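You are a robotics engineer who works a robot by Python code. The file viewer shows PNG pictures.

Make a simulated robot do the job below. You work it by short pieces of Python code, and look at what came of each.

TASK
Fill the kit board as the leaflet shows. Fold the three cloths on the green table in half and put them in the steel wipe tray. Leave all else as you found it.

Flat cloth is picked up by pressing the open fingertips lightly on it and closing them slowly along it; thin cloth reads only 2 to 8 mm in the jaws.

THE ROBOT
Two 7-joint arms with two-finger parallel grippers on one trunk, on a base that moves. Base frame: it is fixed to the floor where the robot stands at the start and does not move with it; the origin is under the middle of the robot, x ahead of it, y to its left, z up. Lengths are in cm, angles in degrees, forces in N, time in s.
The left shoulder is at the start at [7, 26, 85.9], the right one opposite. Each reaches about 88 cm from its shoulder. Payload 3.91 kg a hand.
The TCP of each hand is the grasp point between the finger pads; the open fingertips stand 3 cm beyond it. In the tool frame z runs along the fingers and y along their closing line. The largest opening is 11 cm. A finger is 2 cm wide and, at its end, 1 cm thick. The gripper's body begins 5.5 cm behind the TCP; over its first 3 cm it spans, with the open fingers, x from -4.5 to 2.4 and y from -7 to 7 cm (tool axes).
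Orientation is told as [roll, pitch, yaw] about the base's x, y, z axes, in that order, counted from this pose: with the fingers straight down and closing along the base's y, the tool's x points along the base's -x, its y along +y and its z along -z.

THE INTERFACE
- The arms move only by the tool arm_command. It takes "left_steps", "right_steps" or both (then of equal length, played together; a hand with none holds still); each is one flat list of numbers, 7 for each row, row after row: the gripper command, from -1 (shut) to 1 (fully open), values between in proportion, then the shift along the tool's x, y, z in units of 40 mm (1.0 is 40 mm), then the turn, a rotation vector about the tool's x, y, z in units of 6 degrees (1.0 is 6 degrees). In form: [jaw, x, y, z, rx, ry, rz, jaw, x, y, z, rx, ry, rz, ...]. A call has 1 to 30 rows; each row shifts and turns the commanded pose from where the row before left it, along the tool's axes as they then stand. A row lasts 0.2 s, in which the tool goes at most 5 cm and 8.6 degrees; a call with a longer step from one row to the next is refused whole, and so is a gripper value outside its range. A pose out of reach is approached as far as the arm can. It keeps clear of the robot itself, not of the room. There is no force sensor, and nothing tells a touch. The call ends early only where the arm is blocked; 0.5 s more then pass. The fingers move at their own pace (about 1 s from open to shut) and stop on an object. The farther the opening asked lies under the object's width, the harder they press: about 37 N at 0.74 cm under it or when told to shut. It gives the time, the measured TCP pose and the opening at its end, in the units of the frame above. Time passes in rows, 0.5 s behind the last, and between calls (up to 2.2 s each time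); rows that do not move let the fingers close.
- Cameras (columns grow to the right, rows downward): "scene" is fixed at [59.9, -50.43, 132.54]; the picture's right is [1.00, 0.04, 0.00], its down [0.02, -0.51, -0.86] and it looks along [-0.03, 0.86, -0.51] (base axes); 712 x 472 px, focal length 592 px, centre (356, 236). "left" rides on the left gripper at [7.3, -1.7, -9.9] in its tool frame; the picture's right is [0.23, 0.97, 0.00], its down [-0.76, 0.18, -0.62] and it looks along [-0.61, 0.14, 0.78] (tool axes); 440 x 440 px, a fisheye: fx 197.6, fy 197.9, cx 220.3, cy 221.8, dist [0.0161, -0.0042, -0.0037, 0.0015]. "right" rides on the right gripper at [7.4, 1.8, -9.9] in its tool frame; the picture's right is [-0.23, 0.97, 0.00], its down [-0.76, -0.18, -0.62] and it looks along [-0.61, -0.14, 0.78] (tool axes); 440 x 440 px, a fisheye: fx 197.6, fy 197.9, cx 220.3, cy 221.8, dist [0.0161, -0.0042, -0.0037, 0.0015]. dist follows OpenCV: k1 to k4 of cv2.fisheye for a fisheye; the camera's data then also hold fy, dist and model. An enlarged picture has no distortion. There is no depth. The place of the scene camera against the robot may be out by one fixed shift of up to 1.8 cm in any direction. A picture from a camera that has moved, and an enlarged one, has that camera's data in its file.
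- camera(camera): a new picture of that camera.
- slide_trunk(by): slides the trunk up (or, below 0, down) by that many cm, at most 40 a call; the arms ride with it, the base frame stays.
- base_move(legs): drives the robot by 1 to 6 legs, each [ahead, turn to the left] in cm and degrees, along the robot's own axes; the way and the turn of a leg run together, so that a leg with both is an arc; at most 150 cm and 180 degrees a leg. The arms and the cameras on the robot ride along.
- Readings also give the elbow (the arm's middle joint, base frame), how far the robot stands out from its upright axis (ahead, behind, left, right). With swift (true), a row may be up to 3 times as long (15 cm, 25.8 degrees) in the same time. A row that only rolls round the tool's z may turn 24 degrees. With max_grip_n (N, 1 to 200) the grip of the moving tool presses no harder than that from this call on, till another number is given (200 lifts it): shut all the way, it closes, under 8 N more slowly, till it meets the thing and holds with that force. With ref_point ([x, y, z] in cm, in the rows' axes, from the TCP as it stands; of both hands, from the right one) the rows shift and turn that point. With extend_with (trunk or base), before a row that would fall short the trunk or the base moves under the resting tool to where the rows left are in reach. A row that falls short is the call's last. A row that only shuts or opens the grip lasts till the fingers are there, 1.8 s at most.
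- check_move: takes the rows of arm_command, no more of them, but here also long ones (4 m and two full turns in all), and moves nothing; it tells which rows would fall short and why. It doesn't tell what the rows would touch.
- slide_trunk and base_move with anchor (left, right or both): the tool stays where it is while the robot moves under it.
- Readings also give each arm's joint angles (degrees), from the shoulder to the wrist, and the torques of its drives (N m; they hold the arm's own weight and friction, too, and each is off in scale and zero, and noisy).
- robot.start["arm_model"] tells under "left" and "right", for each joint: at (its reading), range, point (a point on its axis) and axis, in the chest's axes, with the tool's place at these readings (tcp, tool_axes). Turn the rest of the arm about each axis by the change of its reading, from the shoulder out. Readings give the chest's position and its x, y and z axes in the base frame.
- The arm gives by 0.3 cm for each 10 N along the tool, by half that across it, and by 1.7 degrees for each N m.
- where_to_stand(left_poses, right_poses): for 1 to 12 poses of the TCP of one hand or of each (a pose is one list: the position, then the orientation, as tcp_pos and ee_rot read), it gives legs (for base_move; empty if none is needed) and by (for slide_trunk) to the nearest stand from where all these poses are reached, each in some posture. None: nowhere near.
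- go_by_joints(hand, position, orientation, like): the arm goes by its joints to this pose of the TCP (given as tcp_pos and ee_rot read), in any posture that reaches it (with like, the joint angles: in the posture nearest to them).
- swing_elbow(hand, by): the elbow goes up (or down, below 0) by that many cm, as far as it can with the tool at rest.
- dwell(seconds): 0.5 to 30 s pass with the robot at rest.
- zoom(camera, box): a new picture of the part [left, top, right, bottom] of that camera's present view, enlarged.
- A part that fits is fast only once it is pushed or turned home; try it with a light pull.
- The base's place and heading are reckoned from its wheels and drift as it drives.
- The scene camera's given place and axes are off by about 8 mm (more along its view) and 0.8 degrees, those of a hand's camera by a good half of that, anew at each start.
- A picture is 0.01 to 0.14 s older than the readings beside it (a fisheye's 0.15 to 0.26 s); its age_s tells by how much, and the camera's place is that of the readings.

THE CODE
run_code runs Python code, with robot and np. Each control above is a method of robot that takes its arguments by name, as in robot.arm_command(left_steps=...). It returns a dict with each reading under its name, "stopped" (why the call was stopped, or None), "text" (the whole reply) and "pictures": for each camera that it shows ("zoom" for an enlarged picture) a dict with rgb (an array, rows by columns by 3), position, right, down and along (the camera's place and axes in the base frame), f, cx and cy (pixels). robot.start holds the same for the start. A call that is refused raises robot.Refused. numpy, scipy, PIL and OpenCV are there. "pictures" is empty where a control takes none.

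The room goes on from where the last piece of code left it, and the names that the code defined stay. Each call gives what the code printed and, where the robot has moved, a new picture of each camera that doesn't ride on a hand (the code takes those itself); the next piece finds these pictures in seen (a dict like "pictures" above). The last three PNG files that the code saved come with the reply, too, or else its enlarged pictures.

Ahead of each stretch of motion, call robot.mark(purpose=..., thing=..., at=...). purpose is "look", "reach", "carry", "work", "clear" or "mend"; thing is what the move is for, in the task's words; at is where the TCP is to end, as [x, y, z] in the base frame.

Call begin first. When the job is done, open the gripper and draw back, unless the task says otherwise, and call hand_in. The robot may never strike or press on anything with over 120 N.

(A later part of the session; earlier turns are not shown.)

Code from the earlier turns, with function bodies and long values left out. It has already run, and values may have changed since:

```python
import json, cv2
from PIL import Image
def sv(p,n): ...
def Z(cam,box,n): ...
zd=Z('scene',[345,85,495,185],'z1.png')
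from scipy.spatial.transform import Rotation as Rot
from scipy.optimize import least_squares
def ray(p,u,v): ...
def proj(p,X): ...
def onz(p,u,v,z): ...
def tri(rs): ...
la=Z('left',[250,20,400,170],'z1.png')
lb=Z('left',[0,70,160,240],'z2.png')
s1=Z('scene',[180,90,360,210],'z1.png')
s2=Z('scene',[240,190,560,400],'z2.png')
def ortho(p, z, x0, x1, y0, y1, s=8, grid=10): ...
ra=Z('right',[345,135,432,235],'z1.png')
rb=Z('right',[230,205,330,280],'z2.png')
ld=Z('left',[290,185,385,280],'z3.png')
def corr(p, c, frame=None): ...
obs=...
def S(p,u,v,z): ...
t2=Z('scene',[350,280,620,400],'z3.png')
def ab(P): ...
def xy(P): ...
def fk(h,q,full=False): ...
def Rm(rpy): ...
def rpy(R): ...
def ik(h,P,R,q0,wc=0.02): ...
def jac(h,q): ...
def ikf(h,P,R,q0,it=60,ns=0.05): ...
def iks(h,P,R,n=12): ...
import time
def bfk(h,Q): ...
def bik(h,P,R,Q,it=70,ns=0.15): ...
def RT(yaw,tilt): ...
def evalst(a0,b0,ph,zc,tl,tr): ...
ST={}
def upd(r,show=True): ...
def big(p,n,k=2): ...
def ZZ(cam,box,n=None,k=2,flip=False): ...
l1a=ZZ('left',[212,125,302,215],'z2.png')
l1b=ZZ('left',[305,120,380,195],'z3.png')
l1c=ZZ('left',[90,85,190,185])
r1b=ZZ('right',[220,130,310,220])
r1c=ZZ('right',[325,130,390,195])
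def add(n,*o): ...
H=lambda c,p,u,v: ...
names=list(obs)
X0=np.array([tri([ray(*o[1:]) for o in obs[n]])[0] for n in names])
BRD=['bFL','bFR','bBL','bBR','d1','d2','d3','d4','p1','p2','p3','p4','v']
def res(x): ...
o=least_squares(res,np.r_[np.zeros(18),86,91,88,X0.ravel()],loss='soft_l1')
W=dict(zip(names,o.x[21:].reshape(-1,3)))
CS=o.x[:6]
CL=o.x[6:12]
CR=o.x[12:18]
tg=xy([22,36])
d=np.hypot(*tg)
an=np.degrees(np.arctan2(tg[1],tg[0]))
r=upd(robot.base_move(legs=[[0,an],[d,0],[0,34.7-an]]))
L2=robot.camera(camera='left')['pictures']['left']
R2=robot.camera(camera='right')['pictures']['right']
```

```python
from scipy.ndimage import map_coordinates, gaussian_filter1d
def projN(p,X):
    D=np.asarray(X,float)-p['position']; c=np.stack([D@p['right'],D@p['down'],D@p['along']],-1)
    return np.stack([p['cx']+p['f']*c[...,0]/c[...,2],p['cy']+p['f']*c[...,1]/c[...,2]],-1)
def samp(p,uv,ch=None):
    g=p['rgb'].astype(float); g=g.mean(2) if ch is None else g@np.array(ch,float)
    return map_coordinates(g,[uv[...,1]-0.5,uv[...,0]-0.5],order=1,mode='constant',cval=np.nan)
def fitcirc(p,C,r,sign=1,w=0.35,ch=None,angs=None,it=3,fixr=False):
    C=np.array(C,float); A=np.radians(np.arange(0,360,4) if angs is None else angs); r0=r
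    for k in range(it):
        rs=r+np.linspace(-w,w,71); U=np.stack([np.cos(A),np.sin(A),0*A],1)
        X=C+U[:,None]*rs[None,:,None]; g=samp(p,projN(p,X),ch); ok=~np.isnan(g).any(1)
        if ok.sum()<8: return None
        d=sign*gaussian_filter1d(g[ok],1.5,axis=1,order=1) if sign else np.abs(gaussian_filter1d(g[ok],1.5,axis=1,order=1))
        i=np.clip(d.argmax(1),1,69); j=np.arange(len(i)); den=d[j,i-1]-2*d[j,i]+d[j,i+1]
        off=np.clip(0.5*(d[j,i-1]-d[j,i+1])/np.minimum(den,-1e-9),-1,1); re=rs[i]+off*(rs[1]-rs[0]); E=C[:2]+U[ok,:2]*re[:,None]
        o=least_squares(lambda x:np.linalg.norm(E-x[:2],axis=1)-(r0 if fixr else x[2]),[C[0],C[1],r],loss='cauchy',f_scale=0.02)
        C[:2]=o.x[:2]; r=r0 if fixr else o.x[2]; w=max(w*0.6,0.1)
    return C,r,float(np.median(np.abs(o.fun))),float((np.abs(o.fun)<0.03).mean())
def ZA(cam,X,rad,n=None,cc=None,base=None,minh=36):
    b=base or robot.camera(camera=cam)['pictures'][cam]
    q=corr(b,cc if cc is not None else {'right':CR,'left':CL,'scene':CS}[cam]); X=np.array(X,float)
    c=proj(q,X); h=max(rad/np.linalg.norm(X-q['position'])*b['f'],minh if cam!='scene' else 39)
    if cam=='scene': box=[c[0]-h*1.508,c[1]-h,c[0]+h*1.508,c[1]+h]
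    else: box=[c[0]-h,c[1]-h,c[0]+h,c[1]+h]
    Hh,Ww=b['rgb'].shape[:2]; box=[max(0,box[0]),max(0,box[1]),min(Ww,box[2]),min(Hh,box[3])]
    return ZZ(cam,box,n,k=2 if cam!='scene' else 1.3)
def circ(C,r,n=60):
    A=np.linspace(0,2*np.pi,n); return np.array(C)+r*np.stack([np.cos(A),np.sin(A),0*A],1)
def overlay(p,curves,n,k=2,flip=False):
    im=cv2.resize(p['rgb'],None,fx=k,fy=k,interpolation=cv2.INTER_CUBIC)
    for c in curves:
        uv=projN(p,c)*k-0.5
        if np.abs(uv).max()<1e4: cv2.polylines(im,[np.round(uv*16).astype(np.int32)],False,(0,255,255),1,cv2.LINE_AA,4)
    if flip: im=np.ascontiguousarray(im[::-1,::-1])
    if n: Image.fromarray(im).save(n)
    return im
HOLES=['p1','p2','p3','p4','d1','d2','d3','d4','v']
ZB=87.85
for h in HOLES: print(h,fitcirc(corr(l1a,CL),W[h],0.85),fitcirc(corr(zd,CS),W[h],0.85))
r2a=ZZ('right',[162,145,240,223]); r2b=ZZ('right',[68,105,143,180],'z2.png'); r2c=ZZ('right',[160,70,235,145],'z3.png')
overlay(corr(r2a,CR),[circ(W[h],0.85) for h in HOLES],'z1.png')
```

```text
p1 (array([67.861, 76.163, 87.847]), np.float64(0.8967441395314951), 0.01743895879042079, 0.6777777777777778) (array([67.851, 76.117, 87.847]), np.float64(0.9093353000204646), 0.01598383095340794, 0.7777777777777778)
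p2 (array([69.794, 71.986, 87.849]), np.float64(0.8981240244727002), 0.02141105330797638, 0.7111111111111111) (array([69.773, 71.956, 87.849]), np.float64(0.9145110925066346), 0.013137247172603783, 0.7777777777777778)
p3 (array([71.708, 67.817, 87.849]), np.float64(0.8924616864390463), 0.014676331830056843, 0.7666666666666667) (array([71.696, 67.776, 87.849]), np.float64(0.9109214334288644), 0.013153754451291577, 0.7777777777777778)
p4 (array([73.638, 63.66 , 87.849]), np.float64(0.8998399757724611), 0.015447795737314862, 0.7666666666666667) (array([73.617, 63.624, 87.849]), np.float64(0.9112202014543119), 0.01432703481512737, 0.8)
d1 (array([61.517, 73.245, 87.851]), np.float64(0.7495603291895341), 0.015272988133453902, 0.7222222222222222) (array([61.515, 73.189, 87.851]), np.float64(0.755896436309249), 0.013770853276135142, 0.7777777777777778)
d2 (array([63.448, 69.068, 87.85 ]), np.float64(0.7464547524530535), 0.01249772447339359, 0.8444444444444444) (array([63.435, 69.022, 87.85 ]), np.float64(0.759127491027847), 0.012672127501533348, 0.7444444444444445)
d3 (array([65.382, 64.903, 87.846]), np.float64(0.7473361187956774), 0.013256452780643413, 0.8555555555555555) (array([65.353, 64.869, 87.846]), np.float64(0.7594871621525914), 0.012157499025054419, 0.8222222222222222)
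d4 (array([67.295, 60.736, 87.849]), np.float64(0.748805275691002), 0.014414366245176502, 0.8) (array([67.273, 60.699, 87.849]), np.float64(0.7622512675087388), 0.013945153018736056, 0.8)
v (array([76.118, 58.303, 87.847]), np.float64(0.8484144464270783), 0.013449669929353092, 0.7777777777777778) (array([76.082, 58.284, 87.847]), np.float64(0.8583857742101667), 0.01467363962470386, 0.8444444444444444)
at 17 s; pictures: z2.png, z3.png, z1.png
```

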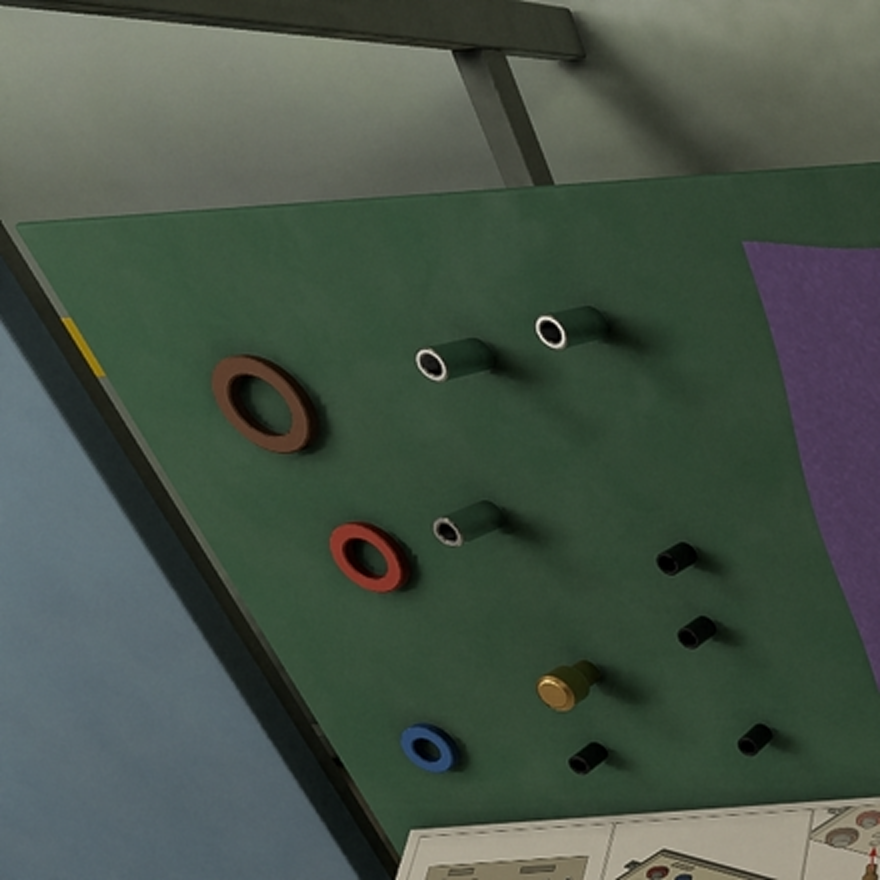

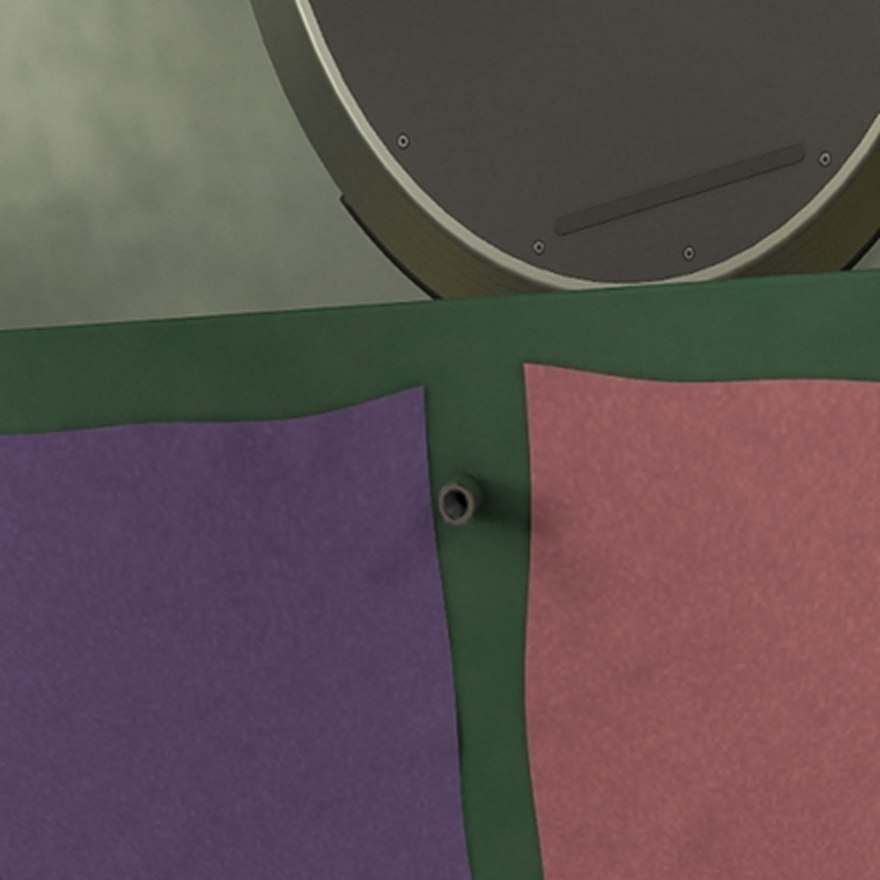

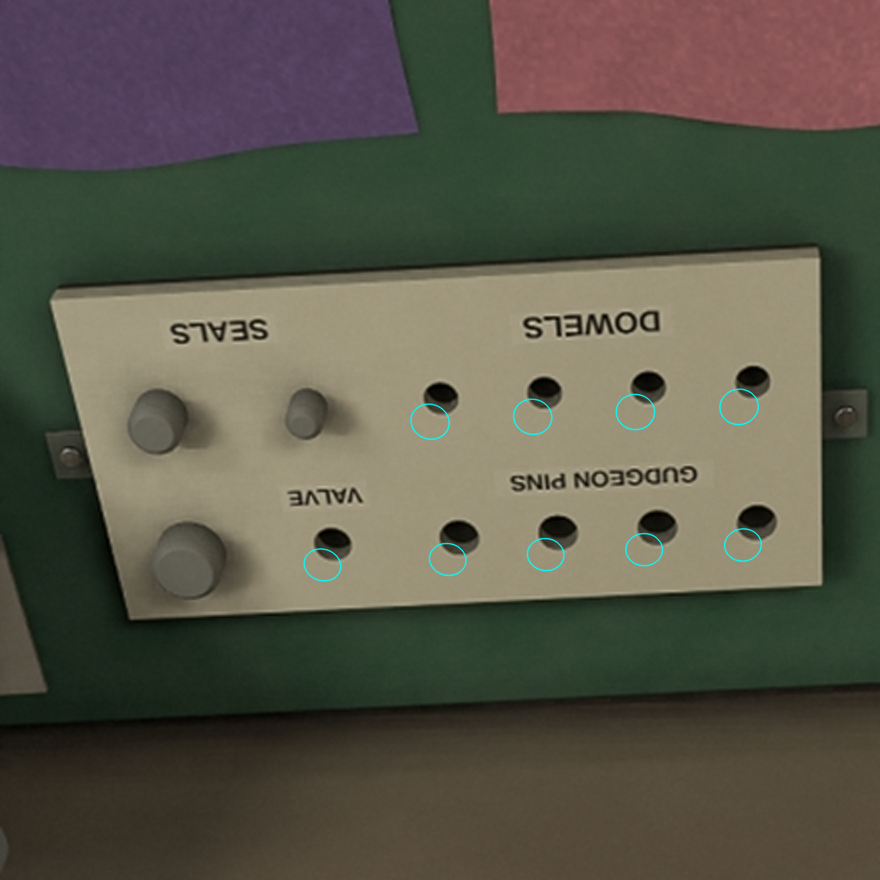

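```python
EP={0:np.zeros(3),1:np.zeros(3)}; CUR=1
def Rz(d): return Rot.from_euler('z',d,degrees=True).as_matrix()
def toW(p,e):
    q=dict(p); R=Rz(-e[2]); q['position']=R@(np.array(p['position'])-[e[0],e[1],0])
    for k in('right','down','along'): q[k]=R@np.array(p[k])
    return q
def w2r(P,e=None): e=EP[CUR] if e is None else e; return Rz(e[2])@np.array(P,float)+[e[0],e[1],0]
def r2w(P,e=None): e=EP[CUR] if e is None else e; return Rz(-e[2])@(np.array(P,float)-[e[0],e[1],0])
CC={'s':CS,'l':CL,'r':CR}
def cw(p,c='r'): return toW(corr(p,CC[c]),EP[p.get('ep',0) if c!='s' else 0])
OB=[]  # name, cam, pic, u, v, sigma
for n in obs:
    for c,p,u,v in obs[n]:
        if n in HOLES and (p is l1a or p is zd): continue
        off=0.5 if (c=='s' or p is la or p is lb or p is ld or p is ra or p is rb) else 0.25
        OB.append([n,c,p,u+off,v+off,0.8])
def addhole(h,c,p,sig=0.25,guess=None,r=None,w=0.35):
    q=cw(p,c); C=np.array(W[h] if guess is None else guess); C[2]=ZB
    f=fitcirc(q,C,r or {'p':0.9,'d':0.75,'v':0.85}[h[0]],w=w)
    if f is None: return None
    uv=projN(q,f[0]); OB.append([h,c,p,uv[0],uv[1],sig]); return f
for h in HOLES: addhole(h,'l',l1a); addhole(h,'s',zd)
for p in (r2a,r2b,r2c): p['ep']=1
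for h,(u,v) in zip(HOLES,[(757,522),(657,527),(558,532),(459,537),(752,382),(648,387),(544,392),(441,398),(332,544)]):
    print(h,addhole(h,'r',r2a,guess=onz(cw(r2a),u/2,v/2,ZB)))
def A2(p,c,d,sig=0.7,k=2):
    for n,(u,v) in d.items(): OB.append([n,c,p,(u+.5)/k,(v+.5)/k,sig])
A2(r2a,'r',dict(purpD=(419,131),pinkC=(498,113),bFR=(51,301),bFL=(821,259),bBL=(822,584),bBR=(130,619),Pblue=(302,419),Pred=(152,429),Pbrown=(184,567)))
A2(r2b,'r',dict(pin1=(550,332),pin2=(431,364),pin3=(448,531),purpB=(743,241),Rbrown=(260,404),Rred=(367,558),Rblue=(427,749),dA=(669,562),dB=(690,636),dC=(749,743),dD=(580,762),valve=(554,694)))
A2(r2c,'r',dict(pin4=(456,504),purpA=(423,386),pinkA=(524,363)))
ZS={'t':86.25,'p':90.85,'b':87.85}
def grp(n):
    if n[:4] in('purp','pink','whit'): return 't',0.08
    if n[:3]=='pin': return 'p',0.02
    if n in BRD: return 'b',0.01
    return None,0
def BA(verbose=True):
    global W,ZB
    nm=sorted({o[0] for o in OB}); ix={n:i for i,n in enumerate(nm)}
    pics={}
    for o in OB: pics.setdefault(id(o[2]),[o[1],o[2],[]])[2].append(o)
    views={}
    for c,p,L in pics.values():
        if c!='s': views.setdefault((c,)+tuple(np.round(p['position'],0)),len(views))
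    eps=[e for e in EP if e]; n0=21+3*len(eps); n1=n0+6*len(views)
    pl=[(c,p,np.array([ix[o[0]] for o in L]),np.array([o[3:5] for o in L]),np.array([o[5] for o in L])[:,None],views.get((c,)+tuple(np.round(p['position'],0)))) for c,p,L in pics.values()]
    def res(x,info=False):
        C={'s':x[:6],'l':x[6:12],'r':x[12:18]}; zs=dict(zip('tpb',x[18:21])); E={0:np.zeros(3)}; E.update({e:x[21+3*i:24+3*i] for i,e in enumerate(eps)})
        V=x[n0:n1].reshape(-1,6); X=x[n1:].reshape(-1,3); r=[]
        for c,p,I,uv,sg,vi in pl:
            q=corr(p,C[c]+(V[vi] if c!='s' else 0))
            if c!='s': q=toW(q,E[p.get('ep',0)])
            r.append(((projN(q,X[I])-uv)/sg).ravel())
        if info: return r
        r.append([(X[ix[n],2]-zs[grp(n)[0]])/grp(n)[1] for n in nm if grp(n)[0]])
        r+=[C['s'][:3]/1.2,C['s'][3:]/0.6,C['l'][:3]/0.3,C['l'][3:]/0.35,C['r'][:3]/0.3,C['r'][3:]/0.35,(V/[.05,.05,.05,.06,.06,.06]).ravel()]
        for f in EXTRA: r.append(f(C,zs,dict(zip(nm,X))))
        return np.concatenate(r)
    x0=np.r_[CC['s'],CC['l'],CC['r'],ZS['t'],ZS['p'],ZS['b'],np.concatenate([EP[e] for e in eps]),np.zeros(6*len(views)),np.concatenate([W[n] for n in nm])]
    o=least_squares(res,x0,loss='soft_l1',x_scale='jac',max_nfev=25); x=o.x
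    CC.update(s=x[:6],l=x[6:12],r=x[12:18]); ZS.update(zip('tpb',x[18:21])); ZB=ZS['b']
    for i,e in enumerate(eps): EP[e]=x[21+3*i:24+3*i]
    W.update(zip(nm,x[n1:].reshape(-1,3)))
    sd=np.sqrt(np.diag(np.linalg.pinv(o.jac.T@o.jac)))
    if verbose:
        print('CC',CC,'\nsd r',sd[12:18],'\nZS',ZS,sd[18:21],'\nEP',EP,'cost',o.cost,'rms',o.fun.std(),'max',np.abs(o.fun).max()); print(x[n0:n1].reshape(-1,6))
    return o
EXTRA=[]
t0=time.time(); o=BA(); print(time.time()-t0)
for n in W: print(n,w2r(W[n]),ab(W[n]))
```

```text
p1 (array([66.514, 76.242, 87.85 ]), np.float64(0.9010887453575611), 0.016293296473939844, 0.8)
p2 (array([68.459, 72.092, 87.85 ]), np.float64(0.9103960882250283), 0.01174341624740921, 0.8666666666666667)
p3 (array([70.399, 67.918, 87.85 ]), np.float64(0.9130000512316403), 0.013648043155659983, 0.8)
p4 (array([72.329, 63.762, 87.85 ]), np.float64(0.9035495607102016), 0.01590188829839001, 0.8555555555555555)
d1 (array([60.171, 73.296, 87.85 ]), np.float64(0.761695172443789), 0.014879502600734229, 0.8555555555555555)
d2 (array([62.12 , 69.126, 87.85 ]), np.float64(0.7651471297644152), 0.00999030214994473, 0.9111111111111111)
d3 (array([64.056, 64.974, 87.85 ]), np.float64(0.7545409828329133), 0.013637808924170658, 0.7555555555555555)
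d4 (array([65.997, 60.802, 87.85 ]), np.float64(0.7568500483862397), 0.016603863129343754, 0.8)
v (array([74.837, 58.406, 87.85 ]), np.float64(0.8585165986887866), 0.0121260669821448, 0.7777777777777778)
CC {'s': array([ 0.215,  1.829,  1.227, -0.585, -0.111,  0.289]), 'l': array([ 0.076,  0.263,  0.02 ,  0.068, -0.017, -0.375]), 'r': array([-0.184, -0.125, -0.059,  0.263,  0.132,  0.297])} 
sd r [0.259 0.274 0.228 0.112 0.166 0.206] 
ZS {'t': np.float64(86.41341330788546), 'p': np.float64(91.00357124170425), 'b': np.float64(88.0579863382939)} [0.257 0.252 0.257] 
EP {0: array([0., 0., 0.]), 1: array([-0.931, -0.282,  0.188])} cost 43.13531592573552 rms 0.5735835023006048 max 2.4950167529223273
[[ 0.004  0.011  0.001 -0.008  0.005 -0.007]
 [ 0.001  0.004  0.004 -0.002 -0.034 -0.014]
 [-0.002 -0.005 -0.001  0.01  -0.006 -0.   ]
 [-0.005  0.003 -0.02   0.004  0.011  0.002]
 [ 0.    -0.01   0.013  0.005  0.025  0.019]]
2.963137626647949
purpA [31.667 45.398 86.439] [48.795 27.719 86.439]
purpB [42.711 22.007 86.416] [48.97   1.852 86.416]
purpD [55.556 56.335 86.389] [75.068 27.587 86.389]
pinkA [29.112 49.454 86.417] [48.184 32.473 86.417]
pinkC [53.523 59.114 86.426] [74.394 30.963 86.426]
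pin4 [34.908 48.465 91.001] [53.026 29.137 91.001]
pin1 [50.154 14.038 91.01 ] [52.367 -8.509 91.01 ]
pin2 [54.413  7.645 90.997] [ 53.54  -16.101  90.997]
pin3 [63.868  7.896 91.007] [ 62.223 -19.852  91.007]
bFL [53.705 73.647 88.058] [80.674 44.07  88.058]
d1 [59.88  73.253 88.058] [86.11  41.113 88.058]
purpC [66.536 32.81  86.401] [75.128  1.625 86.401]
pinkD [43.641 83.263 86.405] [75.592 57.028 86.405]
bFR [67.644 43.834 88.055] [80.772 11.16  88.055]
bBL [68.144 80.406 88.056] [96.617 44.124 88.056]
bBR [82.068 50.612 88.058] [96.709 11.238 88.058]
d2 [61.829 69.086 88.059] [86.125 36.513 88.059]
d3 [63.775 64.936 88.058] [86.144 31.93  88.058]
d4 [65.72  60.777 88.058] [86.158 27.339 88.058]
p1 [66.203 76.211 88.059] [93.091 41.136 88.059]
p2 [68.155 72.057 88.06 ] [93.113 36.547 88.06 ]
p3 [70.103 67.894 88.058] [93.129 31.95  88.058]
p4 [72.049 63.747 88.058] [93.149 27.369 88.058]
v [74.549 58.404 88.06 ] [93.168 21.47  88.06 ]
Rbrown [61.984 -4.313 87.168] [ 55.376 -30.134  87.168]
Rred [69.43   0.721 87.135] [ 64.249 -28.702  87.135]
Rblue [82.26   3.382 87.132] [ 77.007 -31.687  87.132]
dA [61.648 19.742 88.969] [65.194 -8.172 88.969]
dB [66.052 21.176 88.989] [69.793 -8.725 88.989]
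dC [72.383 25.337 88.944] [77.287 -7.614 88.944]
dD [78.232 14.354 89.008] [ 77.971 -20.039  89.008]
valve [72.372 13.724 90.812] [ 72.389 -18.144  90.812]
Pblue [68.133 55.28  90.076] [86.033 21.337 90.076]
Pred [70.913 49.417 90.081] [86.087 14.848 90.081]
Pbrown [77.225 52.363 89.773] [93.054 14.864 89.773]
at 17 s; pictures: none, as the robot has not moved
```

```python
def chest():
    return np.array(ST['chest position']),np.array(ST['chest axes']).T
def solve(h,P,R,q0=None):
    c,A=chest(); Q,e,mg,el=bik(h,(A.T@(np.array(P)-c))[None],(A.T@R)[None],[20,15,0,70,0,-90,0] if q0 is None else q0)
    return Q[0],e[0],mg[0],A@el[0]+c
def nyaw(P,h='right'):
    c,A=chest(); x,y,_=A.T@(np.array(P)-c); return np.degrees(np.arctan2(A[1,0],A[0,0])+np.arctan2(y+(26 if h=='right' else -26),x+10))
for n in ['pin4','pin1','pin2','pin3','dA','dC','dD','valve','p1','p4','d1','v','Rbrown','Rred','Rblue','Pblue','Pred','Pbrown']:
    P=w2r(W[n]); tl=10 if n[0] in 'RP' else 15
    print(n,round(nyaw(P)),[ (q.round().astype(int).tolist(),round(e,1),round(m)) for q,e,m,_ in [solve('right',[P[0],P[1],z],RT(nyaw(P),tl)) for z in (91,99,105)]])
P=w2r(W['pin4']); 
for z,tl,dx in ((106,20,0),(110,25,0),(110,20,4),(112,30,3)):
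    q,e,m,el=solve('right',[P[0]+dx*.8,P[1]+dx*.6,z],RT(52,tl)); print(z,tl,q.round(),e,m,el)
```

```text
pin4 54 [([-12, 19, -40, 126, -1, -92, 27], np.float64(0.0), 18), ([-7, 17, -42, 139, 3, -108, 24], np.float64(0.0), 5), ([0, 15, -44, 144, 6, -115, 23], np.float64(3.8), 0)]
pin1 -3 [([-11, -8, 47, 122, 48, -96, -57], np.float64(0.0), 15), ([-20, 5, 37, 135, 44, -110, -33], np.float64(0.0), 5), ([-32, 28, 22, 144, 62, -115, -19], np.float64(2.7), 0)]
pin2 -11 [([1, -4, 66, 113, 27, -96, -47], np.float64(0.0), 19), ([-5, 3, 59, 124, 26, -111, -35], np.float64(0.0), 4), ([-7, 10, 57, 131, 25, -115, -29], np.float64(5.2), 0)]
pin3 -9 [([8, 4, 64, 100, 8, -93, -29], np.float64(0.0), 22), ([6, 9, 60, 110, 11, -107, -26], np.float64(0.0), 8), ([9, 13, 60, 117, 7, -115, -23], np.float64(1.9), 0)]
dA 4 [([1, -2, 45, 109, 17, -94, -31], np.float64(0.0), 21), ([0, 5, 39, 120, 19, -110, -25], np.float64(0.0), 5), ([3, 10, 39, 127, 16, -115, -20], np.float64(3.9), 0)]
dC 9 [([13, 6, 39, 91, -2, -90, -12], np.float64(0.0), 25), ([15, 9, 35, 102, 7, -104, -16], np.float64(0.0), 11), ([18, 12, 34, 107, 6, -114, -14], np.float64(0.0), 1)]
dD -1 [([19, 17, 49, 74, -5, -85, -10], np.float64(0.0), 30), ([21, 18, 47, 86, 2, -98, -15], np.float64(0.0), 17), ([23, 21, 45, 92, 3, -108, -15], np.float64(0.0), 7)]
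valve -2 [([13, 10, 54, 88, -1, -89, -16], np.float64(0.0), 26), ([14, 13, 50, 98, 5, -103, -19], np.float64(0.0), 12), ([17, 17, 49, 104, 4, -113, -17], np.float64(0.0), 2)]
p1 47 [([51, -8, -21, 27, -19, -61, 27], np.float64(0.0), 15), ([47, -7, -13, 49, -26, -80, 29], np.float64(0.0), 16), ([47, -10, -10, 60, -11, -92, 13], np.float64(0.0), 13)]
p4 38 [([37, 2, -6, 54, -18, -75, 20], np.float64(0.0), 25), ([37, -2, -2, 69, -6, -91, 6], np.float64(0.0), 21), ([39, -2, -5, 76, 5, -100, -2], np.float64(0.0), 15)]
d1 50 [([34, -5, -20, 59, -25, -77, 31], np.float64(0.0), 18), ([33, -10, -16, 74, -3, -93, 8], np.float64(0.0), 13), ([36, -9, -20, 80, 12, -102, -3], np.float64(0.0), 13)]
v 34 [([34, 4, 0, 59, -15, -78, 14], np.float64(0.0), 27), ([35, 1, 2, 72, -4, -92, 2], np.float64(0.0), 23), ([38, 2, 0, 79, 5, -101, -4], np.float64(0.0), 14)]
Rbrown -22 [([7, 16, 74, 87, 11, -95, -30], np.float64(0.0), 20), ([6, 19, 73, 98, 9, -109, -26], np.float64(0.0), 6), ([7, 23, 73, 104, 5, -115, -22], np.float64(2.1), 0)]
Rred -15 [([12, 19, 65, 80, 4, -92, -21], np.float64(0.0), 23), ([12, 22, 63, 90, 6, -106, -21], np.float64(0.0), 9), ([14, 25, 63, 96, 4, -115, -19], np.float64(0.1), 0)]
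Rblue -10 [([27, 34, 51, 45, -3, -77, -11], np.float64(0.0), 38), ([27, 33, 50, 60, 2, -92, -14], np.float64(0.0), 23), ([29, 35, 49, 68, 3, -102, -15], np.float64(0.0), 13)]
Pblue 35 [([24, 1, 2, 77, -4, -90, 3], np.float64(0.0), 24), ([27, 2, -3, 87, 9, -104, -6], np.float64(0.0), 11), ([30, 3, -4, 93, 10, -114, -5], np.float64(0.0), 1)]
Pred 29 [([23, 3, 9, 78, -3, -91, 0], np.float64(0.0), 24), ([25, 4, 5, 89, 7, -105, -7], np.float64(0.0), 10), ([29, 6, 4, 95, 8, -114, -6], np.float64(0.0), 1)]
Pbrown 29 [([35, 6, 7, 57, -10, -82, 7], np.float64(0.0), 29), ([36, 5, 7, 70, -1, -97, -1], np.float64(0.0), 18), ([39, 6, 5, 77, 4, -106, -5], np.float64(0.0), 9)]
106 20 [  -5.   13.  -39.  144.   -3. -115.   27.] 2.9602515351128558 0.0 [ 27.98   20.208 103.026]
110 25 [  -4.   10.  -37.  144.   -7. -115.   28.] 6.366784391580221 0.0 [ 27.383  22.084 102.754]
110 20 [  18.   19.  -55.  144.   20. -115.   26.] 7.030560607927391 0.0 [ 40.903  24.927 106.084]
112 30 [   3.   11.  -39.  144.   -3. -115.   27.] 6.188654982828929 0.0 [ 31.232  23.72  103.094]
at 17 s; pictures: none, as the robot has not moved
```

```python
c,A=chest()
for xr,yr,z,tl in ((42,-14,106,20),(46,-14,108,20),(50,-15,110,20)):
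    P=c+A@[xr,yr,0]; P[2]=z; q,e,m,el=solve('right',P,RT(50,tl)); print(P,q.round(),e,m,el)
    q0=np.array(ST['right_joint angles']); Qs=q0+(q-q0)*np.linspace(0,1,11)[:,None]
    p,r,pts,_=bfk('right',Qs); print(np.c_[p+[0,0,c[2]],r[:,:,2],pts[:,3]+[0,0,c[2]]].round(1))
```

```text
[ 46.455  55.716 106.   ] [  13.   11.  -36.  131.   19. -115.    6.] 1.5353349446728946 0.0 [ 36.698  27.499 104.45 ]
[[ 31.3  -4.3 162.7  -0.    0.   -1.   24.1 -27.7 174.3]
 [ 26.2   0.5 160.1  -0.6   0.2  -0.8  31.6 -27.9 169.3]
 [ 23.8   3.6 162.9  -0.9   0.3  -0.3  37.7 -28.  162.7]
 [ 26.7   5.3 167.5  -0.9   0.4   0.3  42.  -28.3 154.9]
 [ 34.6   5.7 169.8  -0.5   0.4   0.7  44.4 -28.5 146.2]
 [ 45.    5.1 167.1  -0.    0.4   0.9  44.7 -28.9 137.3]
 [ 54.4   3.5 158.6   0.5   0.4   0.8  42.9 -29.3 128.5]
 [ 59.9   0.9 145.7   0.8   0.4   0.4  39.  -29.8 120.4]
 [ 59.9  -2.9 130.8   0.9   0.3  -0.1  33.3 -30.3 113.4]
 [ 53.8  -7.9 116.8   0.8   0.2  -0.6  26.1 -30.8 108. ]
 [ 42.7 -13.7 106.3   0.4   0.1  -0.9  17.8 -31.4 104.5]]
[ 49.721  58.025 108.   ] [  18.    7.  -31.  126.   19. -115.    1.] 2.8932479542450973 0.0 [ 37.925  31.418 105.296]
[[ 31.3  -4.3 162.7  -0.    0.   -1.   24.1 -27.7 174.3]
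 [ 25.9   0.8 160.4  -0.6   0.2  -0.8  31.4 -27.6 169.5]
 [ 23.1   4.1 163.7  -0.9   0.3  -0.3  37.3 -27.5 163.3]
 [ 25.8   5.7 168.9  -0.9   0.3   0.3  41.7 -27.4 155.8]
 [ 33.6   6.  172.   -0.6   0.4   0.7  44.2 -27.5 147.6]
 [ 44.3   5.2 170.2  -0.    0.4   0.9  44.9 -27.6 139. ]
 [ 54.6   3.5 162.6   0.5   0.4   0.8  43.6 -27.7 130.5]
 [ 61.4   0.7 150.1   0.8   0.4   0.4  40.3 -27.9 122.4]
 [ 62.6  -3.2 135.    0.9   0.3  -0.1  35.3 -28.2 115.3]
 [ 57.7  -8.  120.3   0.8   0.2  -0.6  28.8 -28.6 109.5]
 [ 47.4 -13.6 108.6   0.4   0.1  -0.9  21.  -28.9 105.3]]
[ 53.565  59.517 110.   ] [  22.    3.  -24.  121.   17. -115.   -4.] 3.6483221160273733 0.0 [ 39.152  34.776 106.503]
[[ 31.3  -4.3 162.7  -0.    0.   -1.   24.1 -27.7 174.3]
 [ 25.5   1.1 160.8  -0.6   0.2  -0.8  31.1 -27.3 169.8]
 [ 22.5   4.5 164.6  -0.9   0.3  -0.3  36.9 -27.  163.8]
 [ 24.9   6.1 170.5  -0.9   0.3   0.3  41.3 -26.7 156.8]
 [ 32.7   6.1 174.5  -0.6   0.4   0.7  44.  -26.5 148.9]
 [ 43.9   4.9 173.6  -0.1   0.3   0.9  45.  -26.4 140.7]
 [ 55.    2.7 166.6   0.5   0.3   0.8  44.1 -26.4 132.4]
 [ 62.9  -0.4 154.4   0.8   0.3   0.5  41.4 -26.4 124.5]
 [ 65.4  -4.4 139.1   1.    0.3  -0.1  37.  -26.5 117.3]
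 [ 61.5  -9.3 123.6   0.8   0.2  -0.6  31.1 -26.7 111.2]
 [ 51.7 -14.7 110.8   0.4   0.1  -0.9  24.  -26.9 106.5]]
at 17 s; pictures: none, as the robot has not moved
```

```python
P=w2r(W['pin4'])+Rz(52)@[5,0,0]; P[2]=102; R=RT(52,22)
q,e,m,el=solve('right',P,R); print(P,q,e,m,el)
assert e<0.05
robot.mark(purpose='reach',thing='gudgeon pin',at=P.tolist())
r=upd(robot.go_by_joints(hand='right',position=P.tolist(),orientation=rpy(R).tolist(),like=q.tolist())); print(r['text'])
def cam(c='right'):
    r=robot.camera(camera=c); p=r['pictures'][c]; p['ep']=CUR; return p
R3=cam(); big(R3,'z1.png'); print({k:v for k,v in R3.items() if k!='rgb'})
```

```text
[ 37.986  52.405 102.   ] [  -0.49    15.159  -41.893  138.325    2.256 -108.088   26.092] 1.995082602823457e-14 5.674865389376691 [ 30.976  20.4   103.374]
Traceback (most recent call last):
  File "code24", line 6, in <module>
    r=upd(robot.go_by_joints(hand='right',position=P.tolist(),orientation=rpy(R).tolist(),like=q.tolist())); print(r['text'])
          ~~~~~~~~~~~~~~~~~~^^^^^^^^^^^^^^^^^^^^^^^^^^^^^^^^^^^^^^^^^^^^^^^^^^^^^^^^^^^^^^^^^^^^^^^^^^^^^^
Refused: it found no way there; nothing moved
at 17 s; pictures: scene
```

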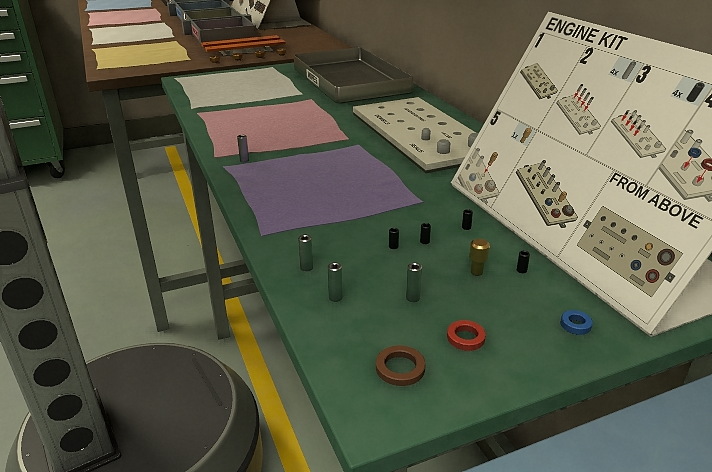

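```python
from scipy.spatial.transform import Slerp, RotationSpline
from scipy.interpolate import PchipInterpolator
def pose(h): return np.array(ST[h+'_tcp_pos'],float),Rm(ST[h+'_ee_rot'])
def rows_from(P0,R0,Ps,Rs,Js):
    out=[];p,r=P0,R0
    for P,R,j in zip(Ps,Rs,Js):
        out+=[float(np.clip(j,-1,1))]+(r.T@(P-p)/4).tolist()+(np.degrees(Rot.from_matrix(r.T@R).as_rotvec())/6).tolist(); p,r=P,R
    return out
def chk(h,wps):
    P0,R0=pose(h); rows=rows_from(P0,R0,[w[0] for w in wps],[w[1] for w in wps],[1]*len(wps))
    return robot.check_move(**{h+'_steps':rows})
c,A=chest()
def cp(x,y,z): P=c+A@[x,y,0]; P[2]=z; return P
Pg,Rg=P.copy(),R.copy()
print(chk('right',[(Pg,Rg)])['text'])
print(chk('right',[(cp(45,-10,150),RT(35,40)),(cp(55,-14,130),RT(40,70)),(cp(50,-14,112),RT(45,45)),(Pg,Rg)]))
```

```text
right hand would fall short: row 1 (row 1: joint 5, 6 at its end (1 is at the shoulder); short by 61.1 cm and 27.0 degrees; another posture of the arm reaches the last pose; with extend_with the robot looks for a place from which the rows are in reach)
{'stopped': None, 'text': 'right hand would fall short: row 1, 2, 3, 4 (row 1: joint 5, 6 at its end (1 is at the shoulder); short by 19.4 cm and 40.0 degrees; another posture of the arm reaches the last pose; with extend_with the robot looks for a place from which the rows are in reach)', 'right hand would fall short': 'row 1, 2, 3, 4 (row 1: joint 5, 6 at its end (1 is at the shoulder); short by 19.4 cm and 40.0 degrees; another posture of the arm reaches the last pose; with extend_with the robot looks for a place from which the rows are in reach)', 'pictures': {}}
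at 17 s; pictures: scene
```

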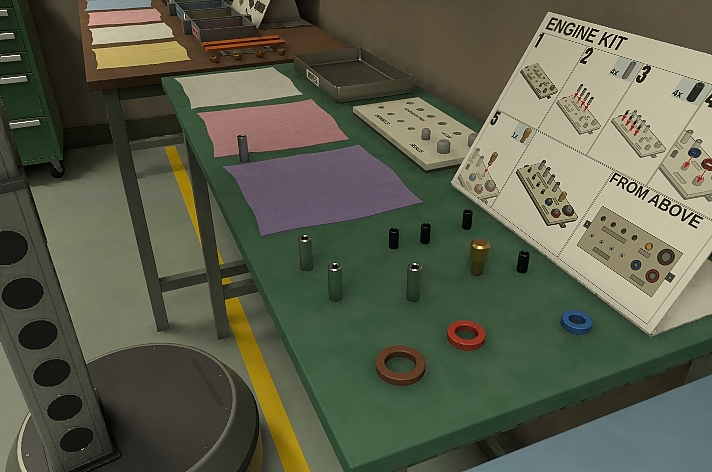

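```python
q0=np.array(ST['right_joint angles'])
cands=[(x,y,z,tl,yw,s) for x in (45,55,65) for y in (-5,-15,-26) for z in (104,112,122,135,150) for tl in (25,45,70,90) for yw in (0,20) for s in (-50,0,50)]
Pc=np.array([[x,y,z-c[2]] for x,y,z,tl,yw,s in cands]); Rc=np.array([RT(yw,tl) for x,y,z,tl,yw,s in cands])
Q,e,mg,el=bik('right',Pc,Rc,np.array([[30,15,s,80,0,-70,0] for *_,s in cands]),ns=0.03)
out=[]
for cd,q,ee,m in zip(cands,Q,e,mg):
    if ee>0.05 or m<5: continue
    p,r,pts,_=bfk('right',q0+(q-q0)*np.linspace(0,1,21)[:,None]); d=p[-1]-p[0]; t=np.clip((p-p[0])@d/(d@d),0,1); dev=np.linalg.norm(p-p[0]-t[:,None]*d,axis=1).max()
    out.append((dev,cd,q.round(),p[:,0].min()))
for zz in (104,112,122,135,150):
    for o_ in sorted([o_ for o_ in out if o_[1][2]==zz],key=lambda t:t[0])[:4]: print(o_)
```

```text
(np.float64(12.824628266909126), (45, -5, 104, 90, 0, -50), array([ -1.,   4., -62., 104.,  63.,  -5.,  -8.]), np.float64(29.81376582879276))
(np.float64(13.14617910330198), (45, -5, 104, 90, 0, 0), array([ -9.,  -1., -51., 105.,  50.,  -1., -13.]), np.float64(29.148876129056962))
(np.float64(13.350732260564657), (45, -5, 104, 90, 20, -50), array([  3.,  18., -64., 110.,  45., -11.,   4.]), np.float64(30.315116499101897))
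(np.float64(13.429751317030343), (45, -15, 104, 90, 0, -50), array([ -3.,  18., -59., 113.,  61.,  -9.,  -2.]), np.float64(29.934553782345855))
(np.float64(10.119539972641538), (45, -5, 112, 90, 0, -50), array([ -2.,   0., -60., 118.,  62., -12., -25.]), np.float64(27.499980664939557))
(np.float64(10.355777302465201), (45, -5, 112, 90, 0, 0), array([ -6.,  -3., -54., 119.,  55., -11., -26.]), np.float64(27.16929896667405))
(np.float64(11.102165807834272), (45, -15, 112, 90, 0, -50), array([ -3.,  15., -56., 128.,  61., -18., -17.]), np.float64(27.7312833002319))
(np.float64(11.156910782015263), (45, -5, 112, 90, 0, 50), array([-16., -12., -40., 120.,  35.,  -8., -30.]), np.float64(25.955969659717802))
(np.float64(9.79831292238389), (45, -5, 122, 90, 20, -50), array([  6.,   6., -56., 139.,  50., -40., -27.]), np.float64(24.811980914550226))
(np.float64(11.365889186270673), (55, -5, 122, 90, 0, -50), array([ 16.,  -7., -52., 118.,  65., -31., -33.]), np.float64(24.5426172312659))
(np.float64(11.426288048961545), (55, -5, 122, 90, 0, 0), array([ 15.,  -8., -50., 118.,  63., -30., -34.]), np.float64(24.400680723159237))
(np.float64(11.756585748139925), (45, -5, 122, 90, 0, -50), array([ -1., -11., -57., 133.,  64., -21., -49.]), np.float64(23.759342244308677))
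(np.float64(11.42382717752069), (55, -26, 135, 90, 20, 0), array([ 28.,  31.,   6., 138., -59., -45.,  80.]), np.float64(22.607937401999305))
(np.float64(11.702680442657392), (55, -26, 135, 90, 20, -50), array([ 27.,  37.,  -1., 138., -48., -46.,  79.]), np.float64(23.681204215710736))
(np.float64(13.578609524846197), (55, -15, 135, 90, 20, -50), array([ 33.,  25., -22., 138., -27., -66.,  58.]), np.float64(22.907132011808898))
(np.float64(13.596703122168059), (55, -15, 135, 90, 20, 0), array([ 33.,  24., -21., 138., -29., -66.,  58.]), np.float64(22.80944938177955))
(np.float64(18.670963213134847), (55, -15, 150, 90, 0, -50), array([  67.,   20.,  -41.,  135.,   -4., -106.,   49.]), np.float64(19.99067216095559))
(np.float64(20.257192960784675), (55, -15, 150, 90, 0, 0), array([  61.,   12.,  -29.,  135.,  -17., -106.,   47.]), np.float64(18.98013865517835))
(np.float64(20.623526584917105), (55, -5, 150, 90, 20, -50), array([ 55.,  -3., -29., 131.,   3., -93.,  19.]), np.float64(17.826955677009202))
(np.float64(20.95136868198785), (55, -15, 150, 90, 20, -50), array([  53.,   -4.,  -17.,  137.,   37., -100.,  -26.]), np.float64(15.281474151682719))
at 17 s; pictures: none, as the robot has not moved
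```

```python
for tl in (25,45,70):
  for zz in (104,112):
    for o_ in sorted([o_ for o_ in out if o_[1][2]==zz and o_[1][3]==tl],key=lambda t:t[0])[:3]: print(o_)
robot.mark(purpose='reach',thing='gudgeon pin',at=Pg.tolist())
for x,y,z,tl,yw in ((46,-12,108,45,10),(46,-10,110,58,10),(46,-10,112,70,10),(46,-8,114,85,10)):
    P=cp(x,y,z); R=RT(35.3+yw,tl); q,e,m,el=solve('right',P,R,[10,10,-50,110,30,-50,0]); print(q,e,m)
    if e>0.05: continue
    try:
        r=upd(robot.go_by_joints(hand='right',position=P.tolist(),orientation=rpy(R).tolist(),like=q.tolist())); print(r['text']); break
    except robot.Refused as ex: print('refused',ex)
R3=cam(); big(R3,'z1.png')
```

```text
(np.float64(26.89815025809838), (45, -5, 104, 25, 20, -50), array([  14.,    2.,  -39.,  120.,    7., -105.,   14.]), np.float64(24.561634746330345))
(np.float64(27.066541202356756), (45, -15, 104, 25, 0, -50), array([  14.,   14.,  -38.,  126.,   13., -109.,   28.]), np.float64(24.80200054001392))
(np.float64(27.070997435187934), (45, -5, 104, 25, 20, 0), array([  12.,   -0.,  -35.,  120.,    0., -105.,   16.]), np.float64(24.346568336024912))
(np.float64(32.524429400900175), (65, -5, 112, 25, 0, 0), array([  42.,   -7.,  -31.,   84.,   14., -103.,   18.]), np.float64(23.794558407531095))
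(np.float64(32.640138900464535), (65, -5, 112, 25, 0, -50), array([  42.,   -7.,  -30.,   84.,   11., -103.,   20.]), np.float64(23.768353012447637))
(np.float64(32.71936422331169), (65, -15, 112, 25, 0, 0), array([  38.,   -2.,  -19.,   92.,    9., -105.,   10.]), np.float64(22.980775747059113))
(np.float64(20.991245924284794), (45, -26, 104, 45, 20, -50), array([  6.,  40., -15., 131., -62., -54.,  85.]), np.float64(27.356026021365476))
(np.float64(22.382100981294453), (45, -5, 104, 45, 20, -50), array([ 32.,  25., -74., 124.,  10., -84.,  51.]), np.float64(27.527151490161337))
(np.float64(22.912294511562617), (45, -5, 104, 45, 20, 0), array([ 28.,  24., -66., 124.,  -6., -84.,  59.]), np.float64(27.42717293773017))
(np.float64(21.58058839944022), (45, -5, 112, 45, 20, -50), array([ 21.,  12., -49., 133.,   1., -98.,  33.]), np.float64(24.65747159129811))
(np.float64(22.065831811506055), (45, -15, 112, 45, 0, -50), array([  30.,   29.,  -59.,  139.,    4., -106.,   59.]), np.float64(25.40043662420676))
(np.float64(22.22182475066381), (45, -5, 112, 45, 20, 0), array([ 14.,   4., -36., 133., -15., -98.,  33.]), np.float64(23.877116102010422))
(np.float64(15.240796891950513), (45, -5, 104, 70, 0, -50), array([ -4.,  -3., -55., 114.,  65., -28., -26.]), np.float64(27.079834797641368))
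(np.float64(15.291845194216325), (45, -5, 104, 70, 0, 0), array([ -5.,  -4., -53., 115.,  62., -28., -27.]), np.float64(26.92719542904562))
(np.float64(15.674184059945814), (45, -5, 104, 70, 0, 50), array([-13., -12., -41., 115.,  48., -25., -31.]), np.float64(26.051455395018927))
(np.float64(12.434709655467438), (45, -5, 112, 70, 0, 0), array([ -5., -15., -50., 127.,  68., -33., -50.]), np.float64(24.039439349755764))
(np.float64(12.562268006339709), (45, -5, 112, 70, 0, 50), array([ -9., -18., -46., 127.,  62., -32., -51.]), np.float64(23.728568089307963))
(np.float64(14.603576065432808), (45, -15, 112, 70, 0, -50), array([ -6.,  -3., -40., 137.,  63., -44., -46.]), np.float64(23.666859165216472))
[ 31.856  30.981 -69.135 132.24   15.459 -92.382  49.559] 3.3960206451463803e-08 11.76047756599607
t 22.3 stop None | R [48.6, 59.64, 107.94] [-0.2, -45.1, 45.6] 11.0 [30.6, 30.8, -67.3, 132.3, 13.5, -92.0, 49.7] | L [19.51, 104.33, 154.24] [0.0, 0.0, 35.3] 11.0 [154.1, 2.0, 132.1, 72.7, 83.5, 72.3, -142.1] | chest [4.03, 42.96, 140.46] [4.38, 43.0, 35.4]
time_s: 22.3
left_tcp_pos: [19.51, 104.33, 154.24]
left_ee_rot: [0.0, 0.0, 35.3]
left_width: 11.0
left_joint angles: [154.1, 2.0, 132.1, 72.7, 83.5, 72.3, -142.1]
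left_joint torques: [12.41, -3.48, -2.31, -8.01, 0.28, -0.12, 0.41]
left_elbow: [7.6, 81.8, 173.5]
right_tcp_pos: [48.6, 59.64, 107.94]
right_ee_rot: [-0.2, -45.1, 45.6]
right_width: 11.0
right_joint angles: [30.6, 30.8, -67.3, 132.3, 13.5, -92.0, 49.7]
right_joint torques: [13.51, 2.08, 7.72, 5.82, 0.3, 0.15, -0.1]
right_elbow: [49.5, 22.5, 111.9]
trunk travel left (down, up): [-91.5, 2.5]
robot x, y, heading: [4.38, 43.0, 35.4]
stands out: [54.0, 28.0, 52.0, 50.0]
chest position: [4.03, 42.96, 140.46]
chest axes: [[0.8165, 0.5774, -0.0002], [-0.5774, 0.8165, -0.0002], [0.0, 0.0002, 1.0]]
Traceback (most recent call last):
  File "code27", line 12, in <module>
    R3=cam(); big(R3,'z1.png')
       ^^^
NameError: name 'cam' is not defined
at 22 s; pictures: scene
```

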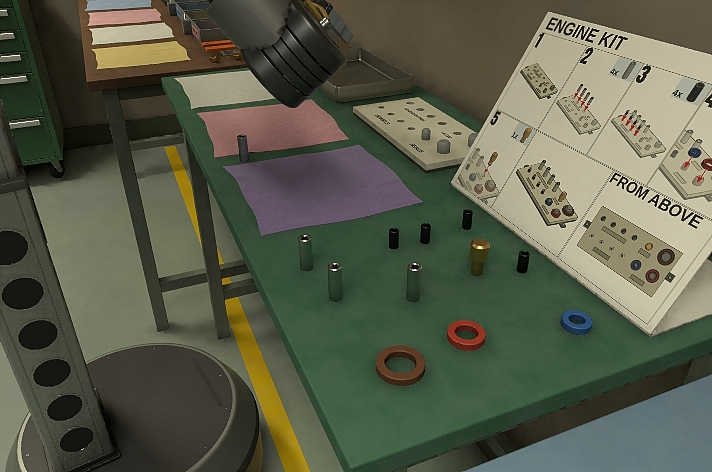

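```python
def cam(c='right'):
    r=robot.camera(camera=c); p=r['pictures'][c]; p['ep']=CUR; return p
def ZW(cm,Xw,rad,n=None,minh=36,base=None):
    b=base or cam(cm); q=cw(b,cm[0]); X=np.array(Xw,float)
    c=proj(q,X); h=max(rad/np.linalg.norm(X-q['position'])*b['f'],minh if cm!='scene' else 39)
    hx=h*(1.508 if cm=='scene' else 1); Hh,Ww=b['rgb'].shape[:2]
    p=ZZ(cm,[max(0,c[0]-hx),max(0,c[1]-h),min(Ww,c[0]+hx),min(Hh,c[1]+h)],n,k=2 if cm!='scene' else 1.3); p['ep']=CUR; p['tcp']=(pose(cm) if cm!='scene' else None); return p
R3=cam(); big(R3,'z1.png')
f1=ZZ('right',[110,180,185,255],'z2.png'); f2=ZZ('right',[280,150,355,225],'z3.png')
f1['tcp']=f2['tcp']=pose('right')
r3a=ZW('right',W['p2'],9,base=R3); r3b=ZW('right',W['v'],9,base=R3)
```

```text
at 22 s; pictures: z1.png, z2.png, z3.png
```

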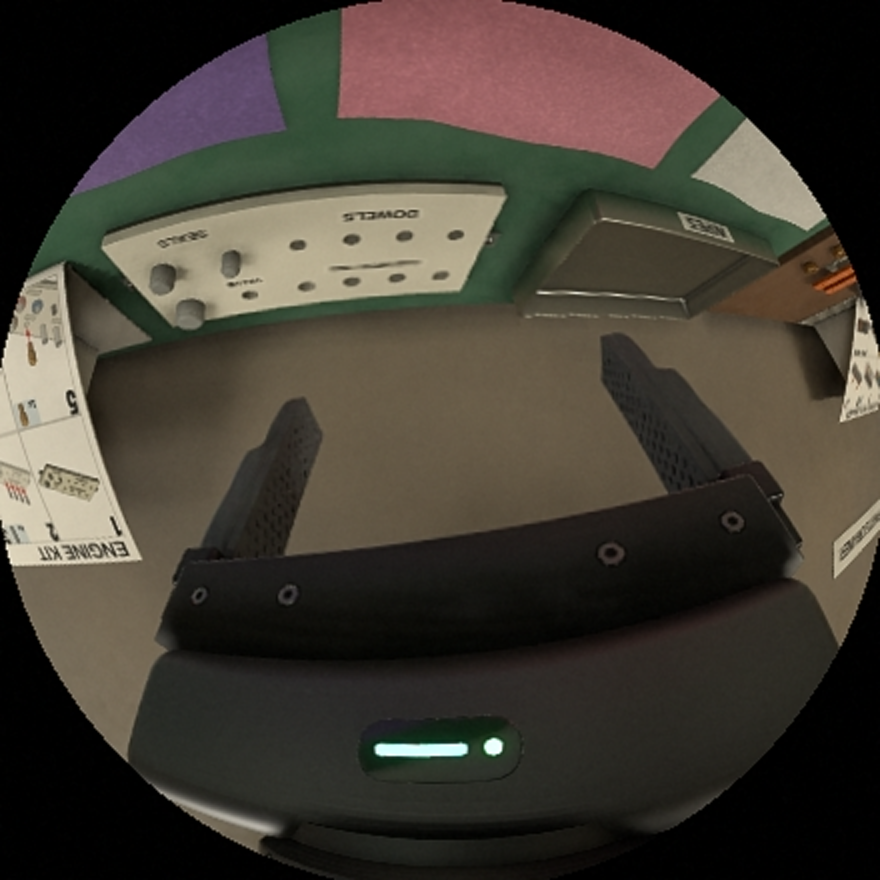

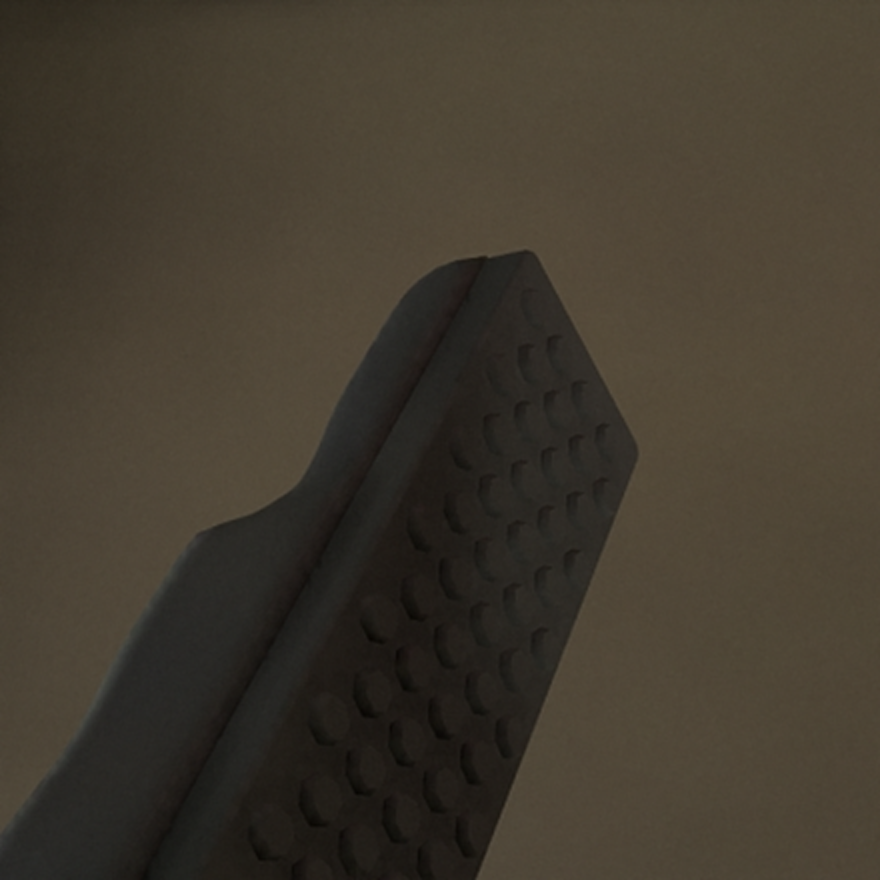

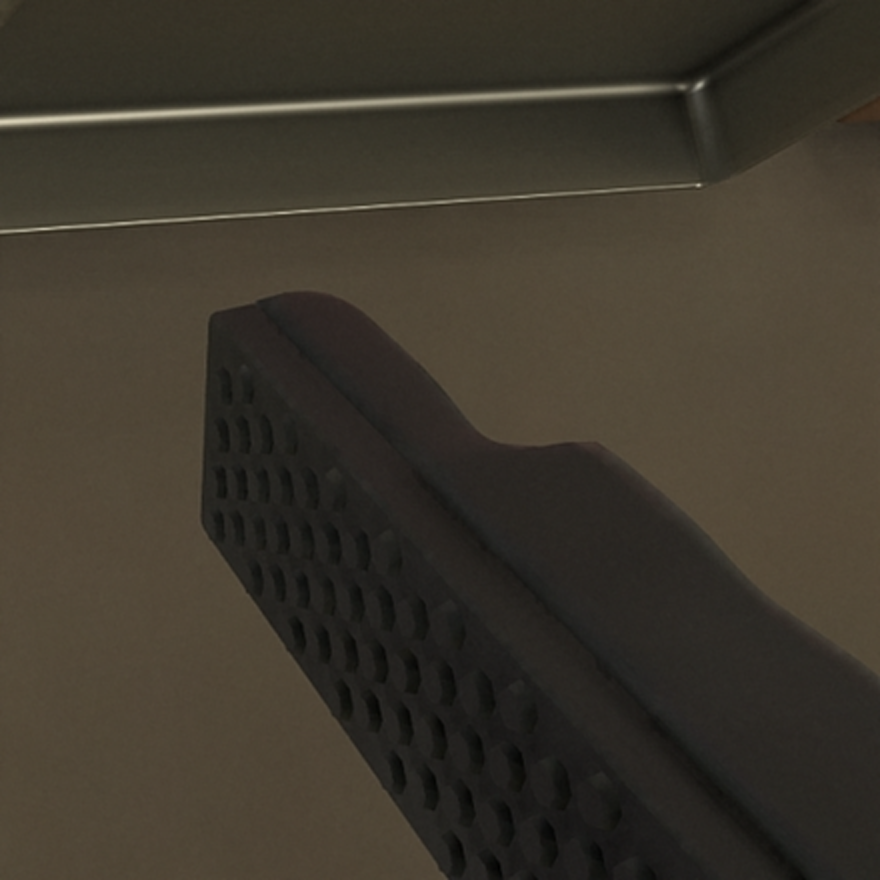

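```python
def intool(p):
    P,R=p['tcp']; q=dict(p); q['position']=R.T@(p['position']-P)
    for k in('right','down','along'): q[k]=R.T@p[k]
    return q
FT=[(f1,(1,-5.5,3),(534,247)),(f1,(-1,-5.5,3),(640,453)),(f2,(1,5.5,3),(210,311)),(f2,(-1,5.5,3),(201,526))]
for p,X,uv in FT:
    q=corr(intool(p),CC['r']); o_,d_=ray(q,uv[0]/2,uv[1]/2); print(X,proj(q,X)*2,uv,o_+d_*(X[1]-o_[1])/d_[1],o_+d_*(3-o_[2])/d_[2])
for p,hs in ((r3a,['p1','p2','p3','d1','d2','d3']),(r3b,['p4','d4','v'])):
    for h in hs: f=addhole(h,'r',p,sig=0.4,w=0.6); print(h,f,f[0]-W[h])
overlay(cw(r3a),[circ(W[h],0.85) for h in HOLES],'z1.png');overlay(cw(r3b),[circ(W[h],0.85) for h in HOLES],'z2.png')
```

```text
(1, -5.5, 3) [551.375 282.288] (534, 247) [ 1.313 -5.5    3.019] [ 1.323 -5.49   3.   ]
(-1, -5.5, 3) [656.647 480.7  ] (640, 453) [-0.679 -5.5    2.971] [-0.698 -5.516  3.   ]
(1, 5.5, 3) [149.305 361.51 ] (210, 311) [1.997 5.5   1.664] [1.333 5.974 3.   ]
(-1, 5.5, 3) [145.824 565.895] (201, 526) [0.177 5.5   1.67 ] [-0.693  5.972  3.   ]
p1 (array([67.289, 76.393, 88.058]), np.float64(0.957113998907175), 0.08946520640780009, 0.25555555555555554) [-0.096  0.121 -0.001]
p2 (array([69.782, 72.273, 88.058]), np.float64(0.5542865447839825), 0.07136201824481736, 0.35555555555555557) [ 0.459  0.161 -0.002]
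p3 (array([71.538, 68.216, 88.058]), np.float64(0.4049407113002354), 0.05212377467816409, 0.4444444444444444) [ 0.281  0.273 -0.   ]
d1 (array([60.93 , 73.044, 88.058]), np.float64(0.9763438016621817), 0.08598220258055678, 0.2777777777777778) [-0.121 -0.29   0.   ]
d2 (array([62.273, 68.691, 88.058]), np.float64(0.7433930417984348), 0.006744010455392135, 1.0) [-0.715 -0.47  -0.001]
d3 (array([65.013, 64.718, 88.058]), np.float64(0.5370054544849829), 0.07296019417237379, 0.3) [ 0.093 -0.287  0.   ]
p4 (array([73.357, 63.579, 88.058]), np.float64(0.8216995006001839), 0.07060328863898041, 0.26666666666666666) [ 0.167 -0.21  -0.   ]
d4 (array([67.005, 60.839, 88.058]), np.float64(0.7460014442491132), 0.07890317466207036, 0.3) [ 0.154 -0.001 -0.   ]
v (array([75.762, 58.614, 88.058]), np.float64(0.7781907223857791), 0.08296319961986198, 0.25555555555555554) [ 0.09   0.177 -0.002]
at 22 s; pictures: z1.png, z2.png
```

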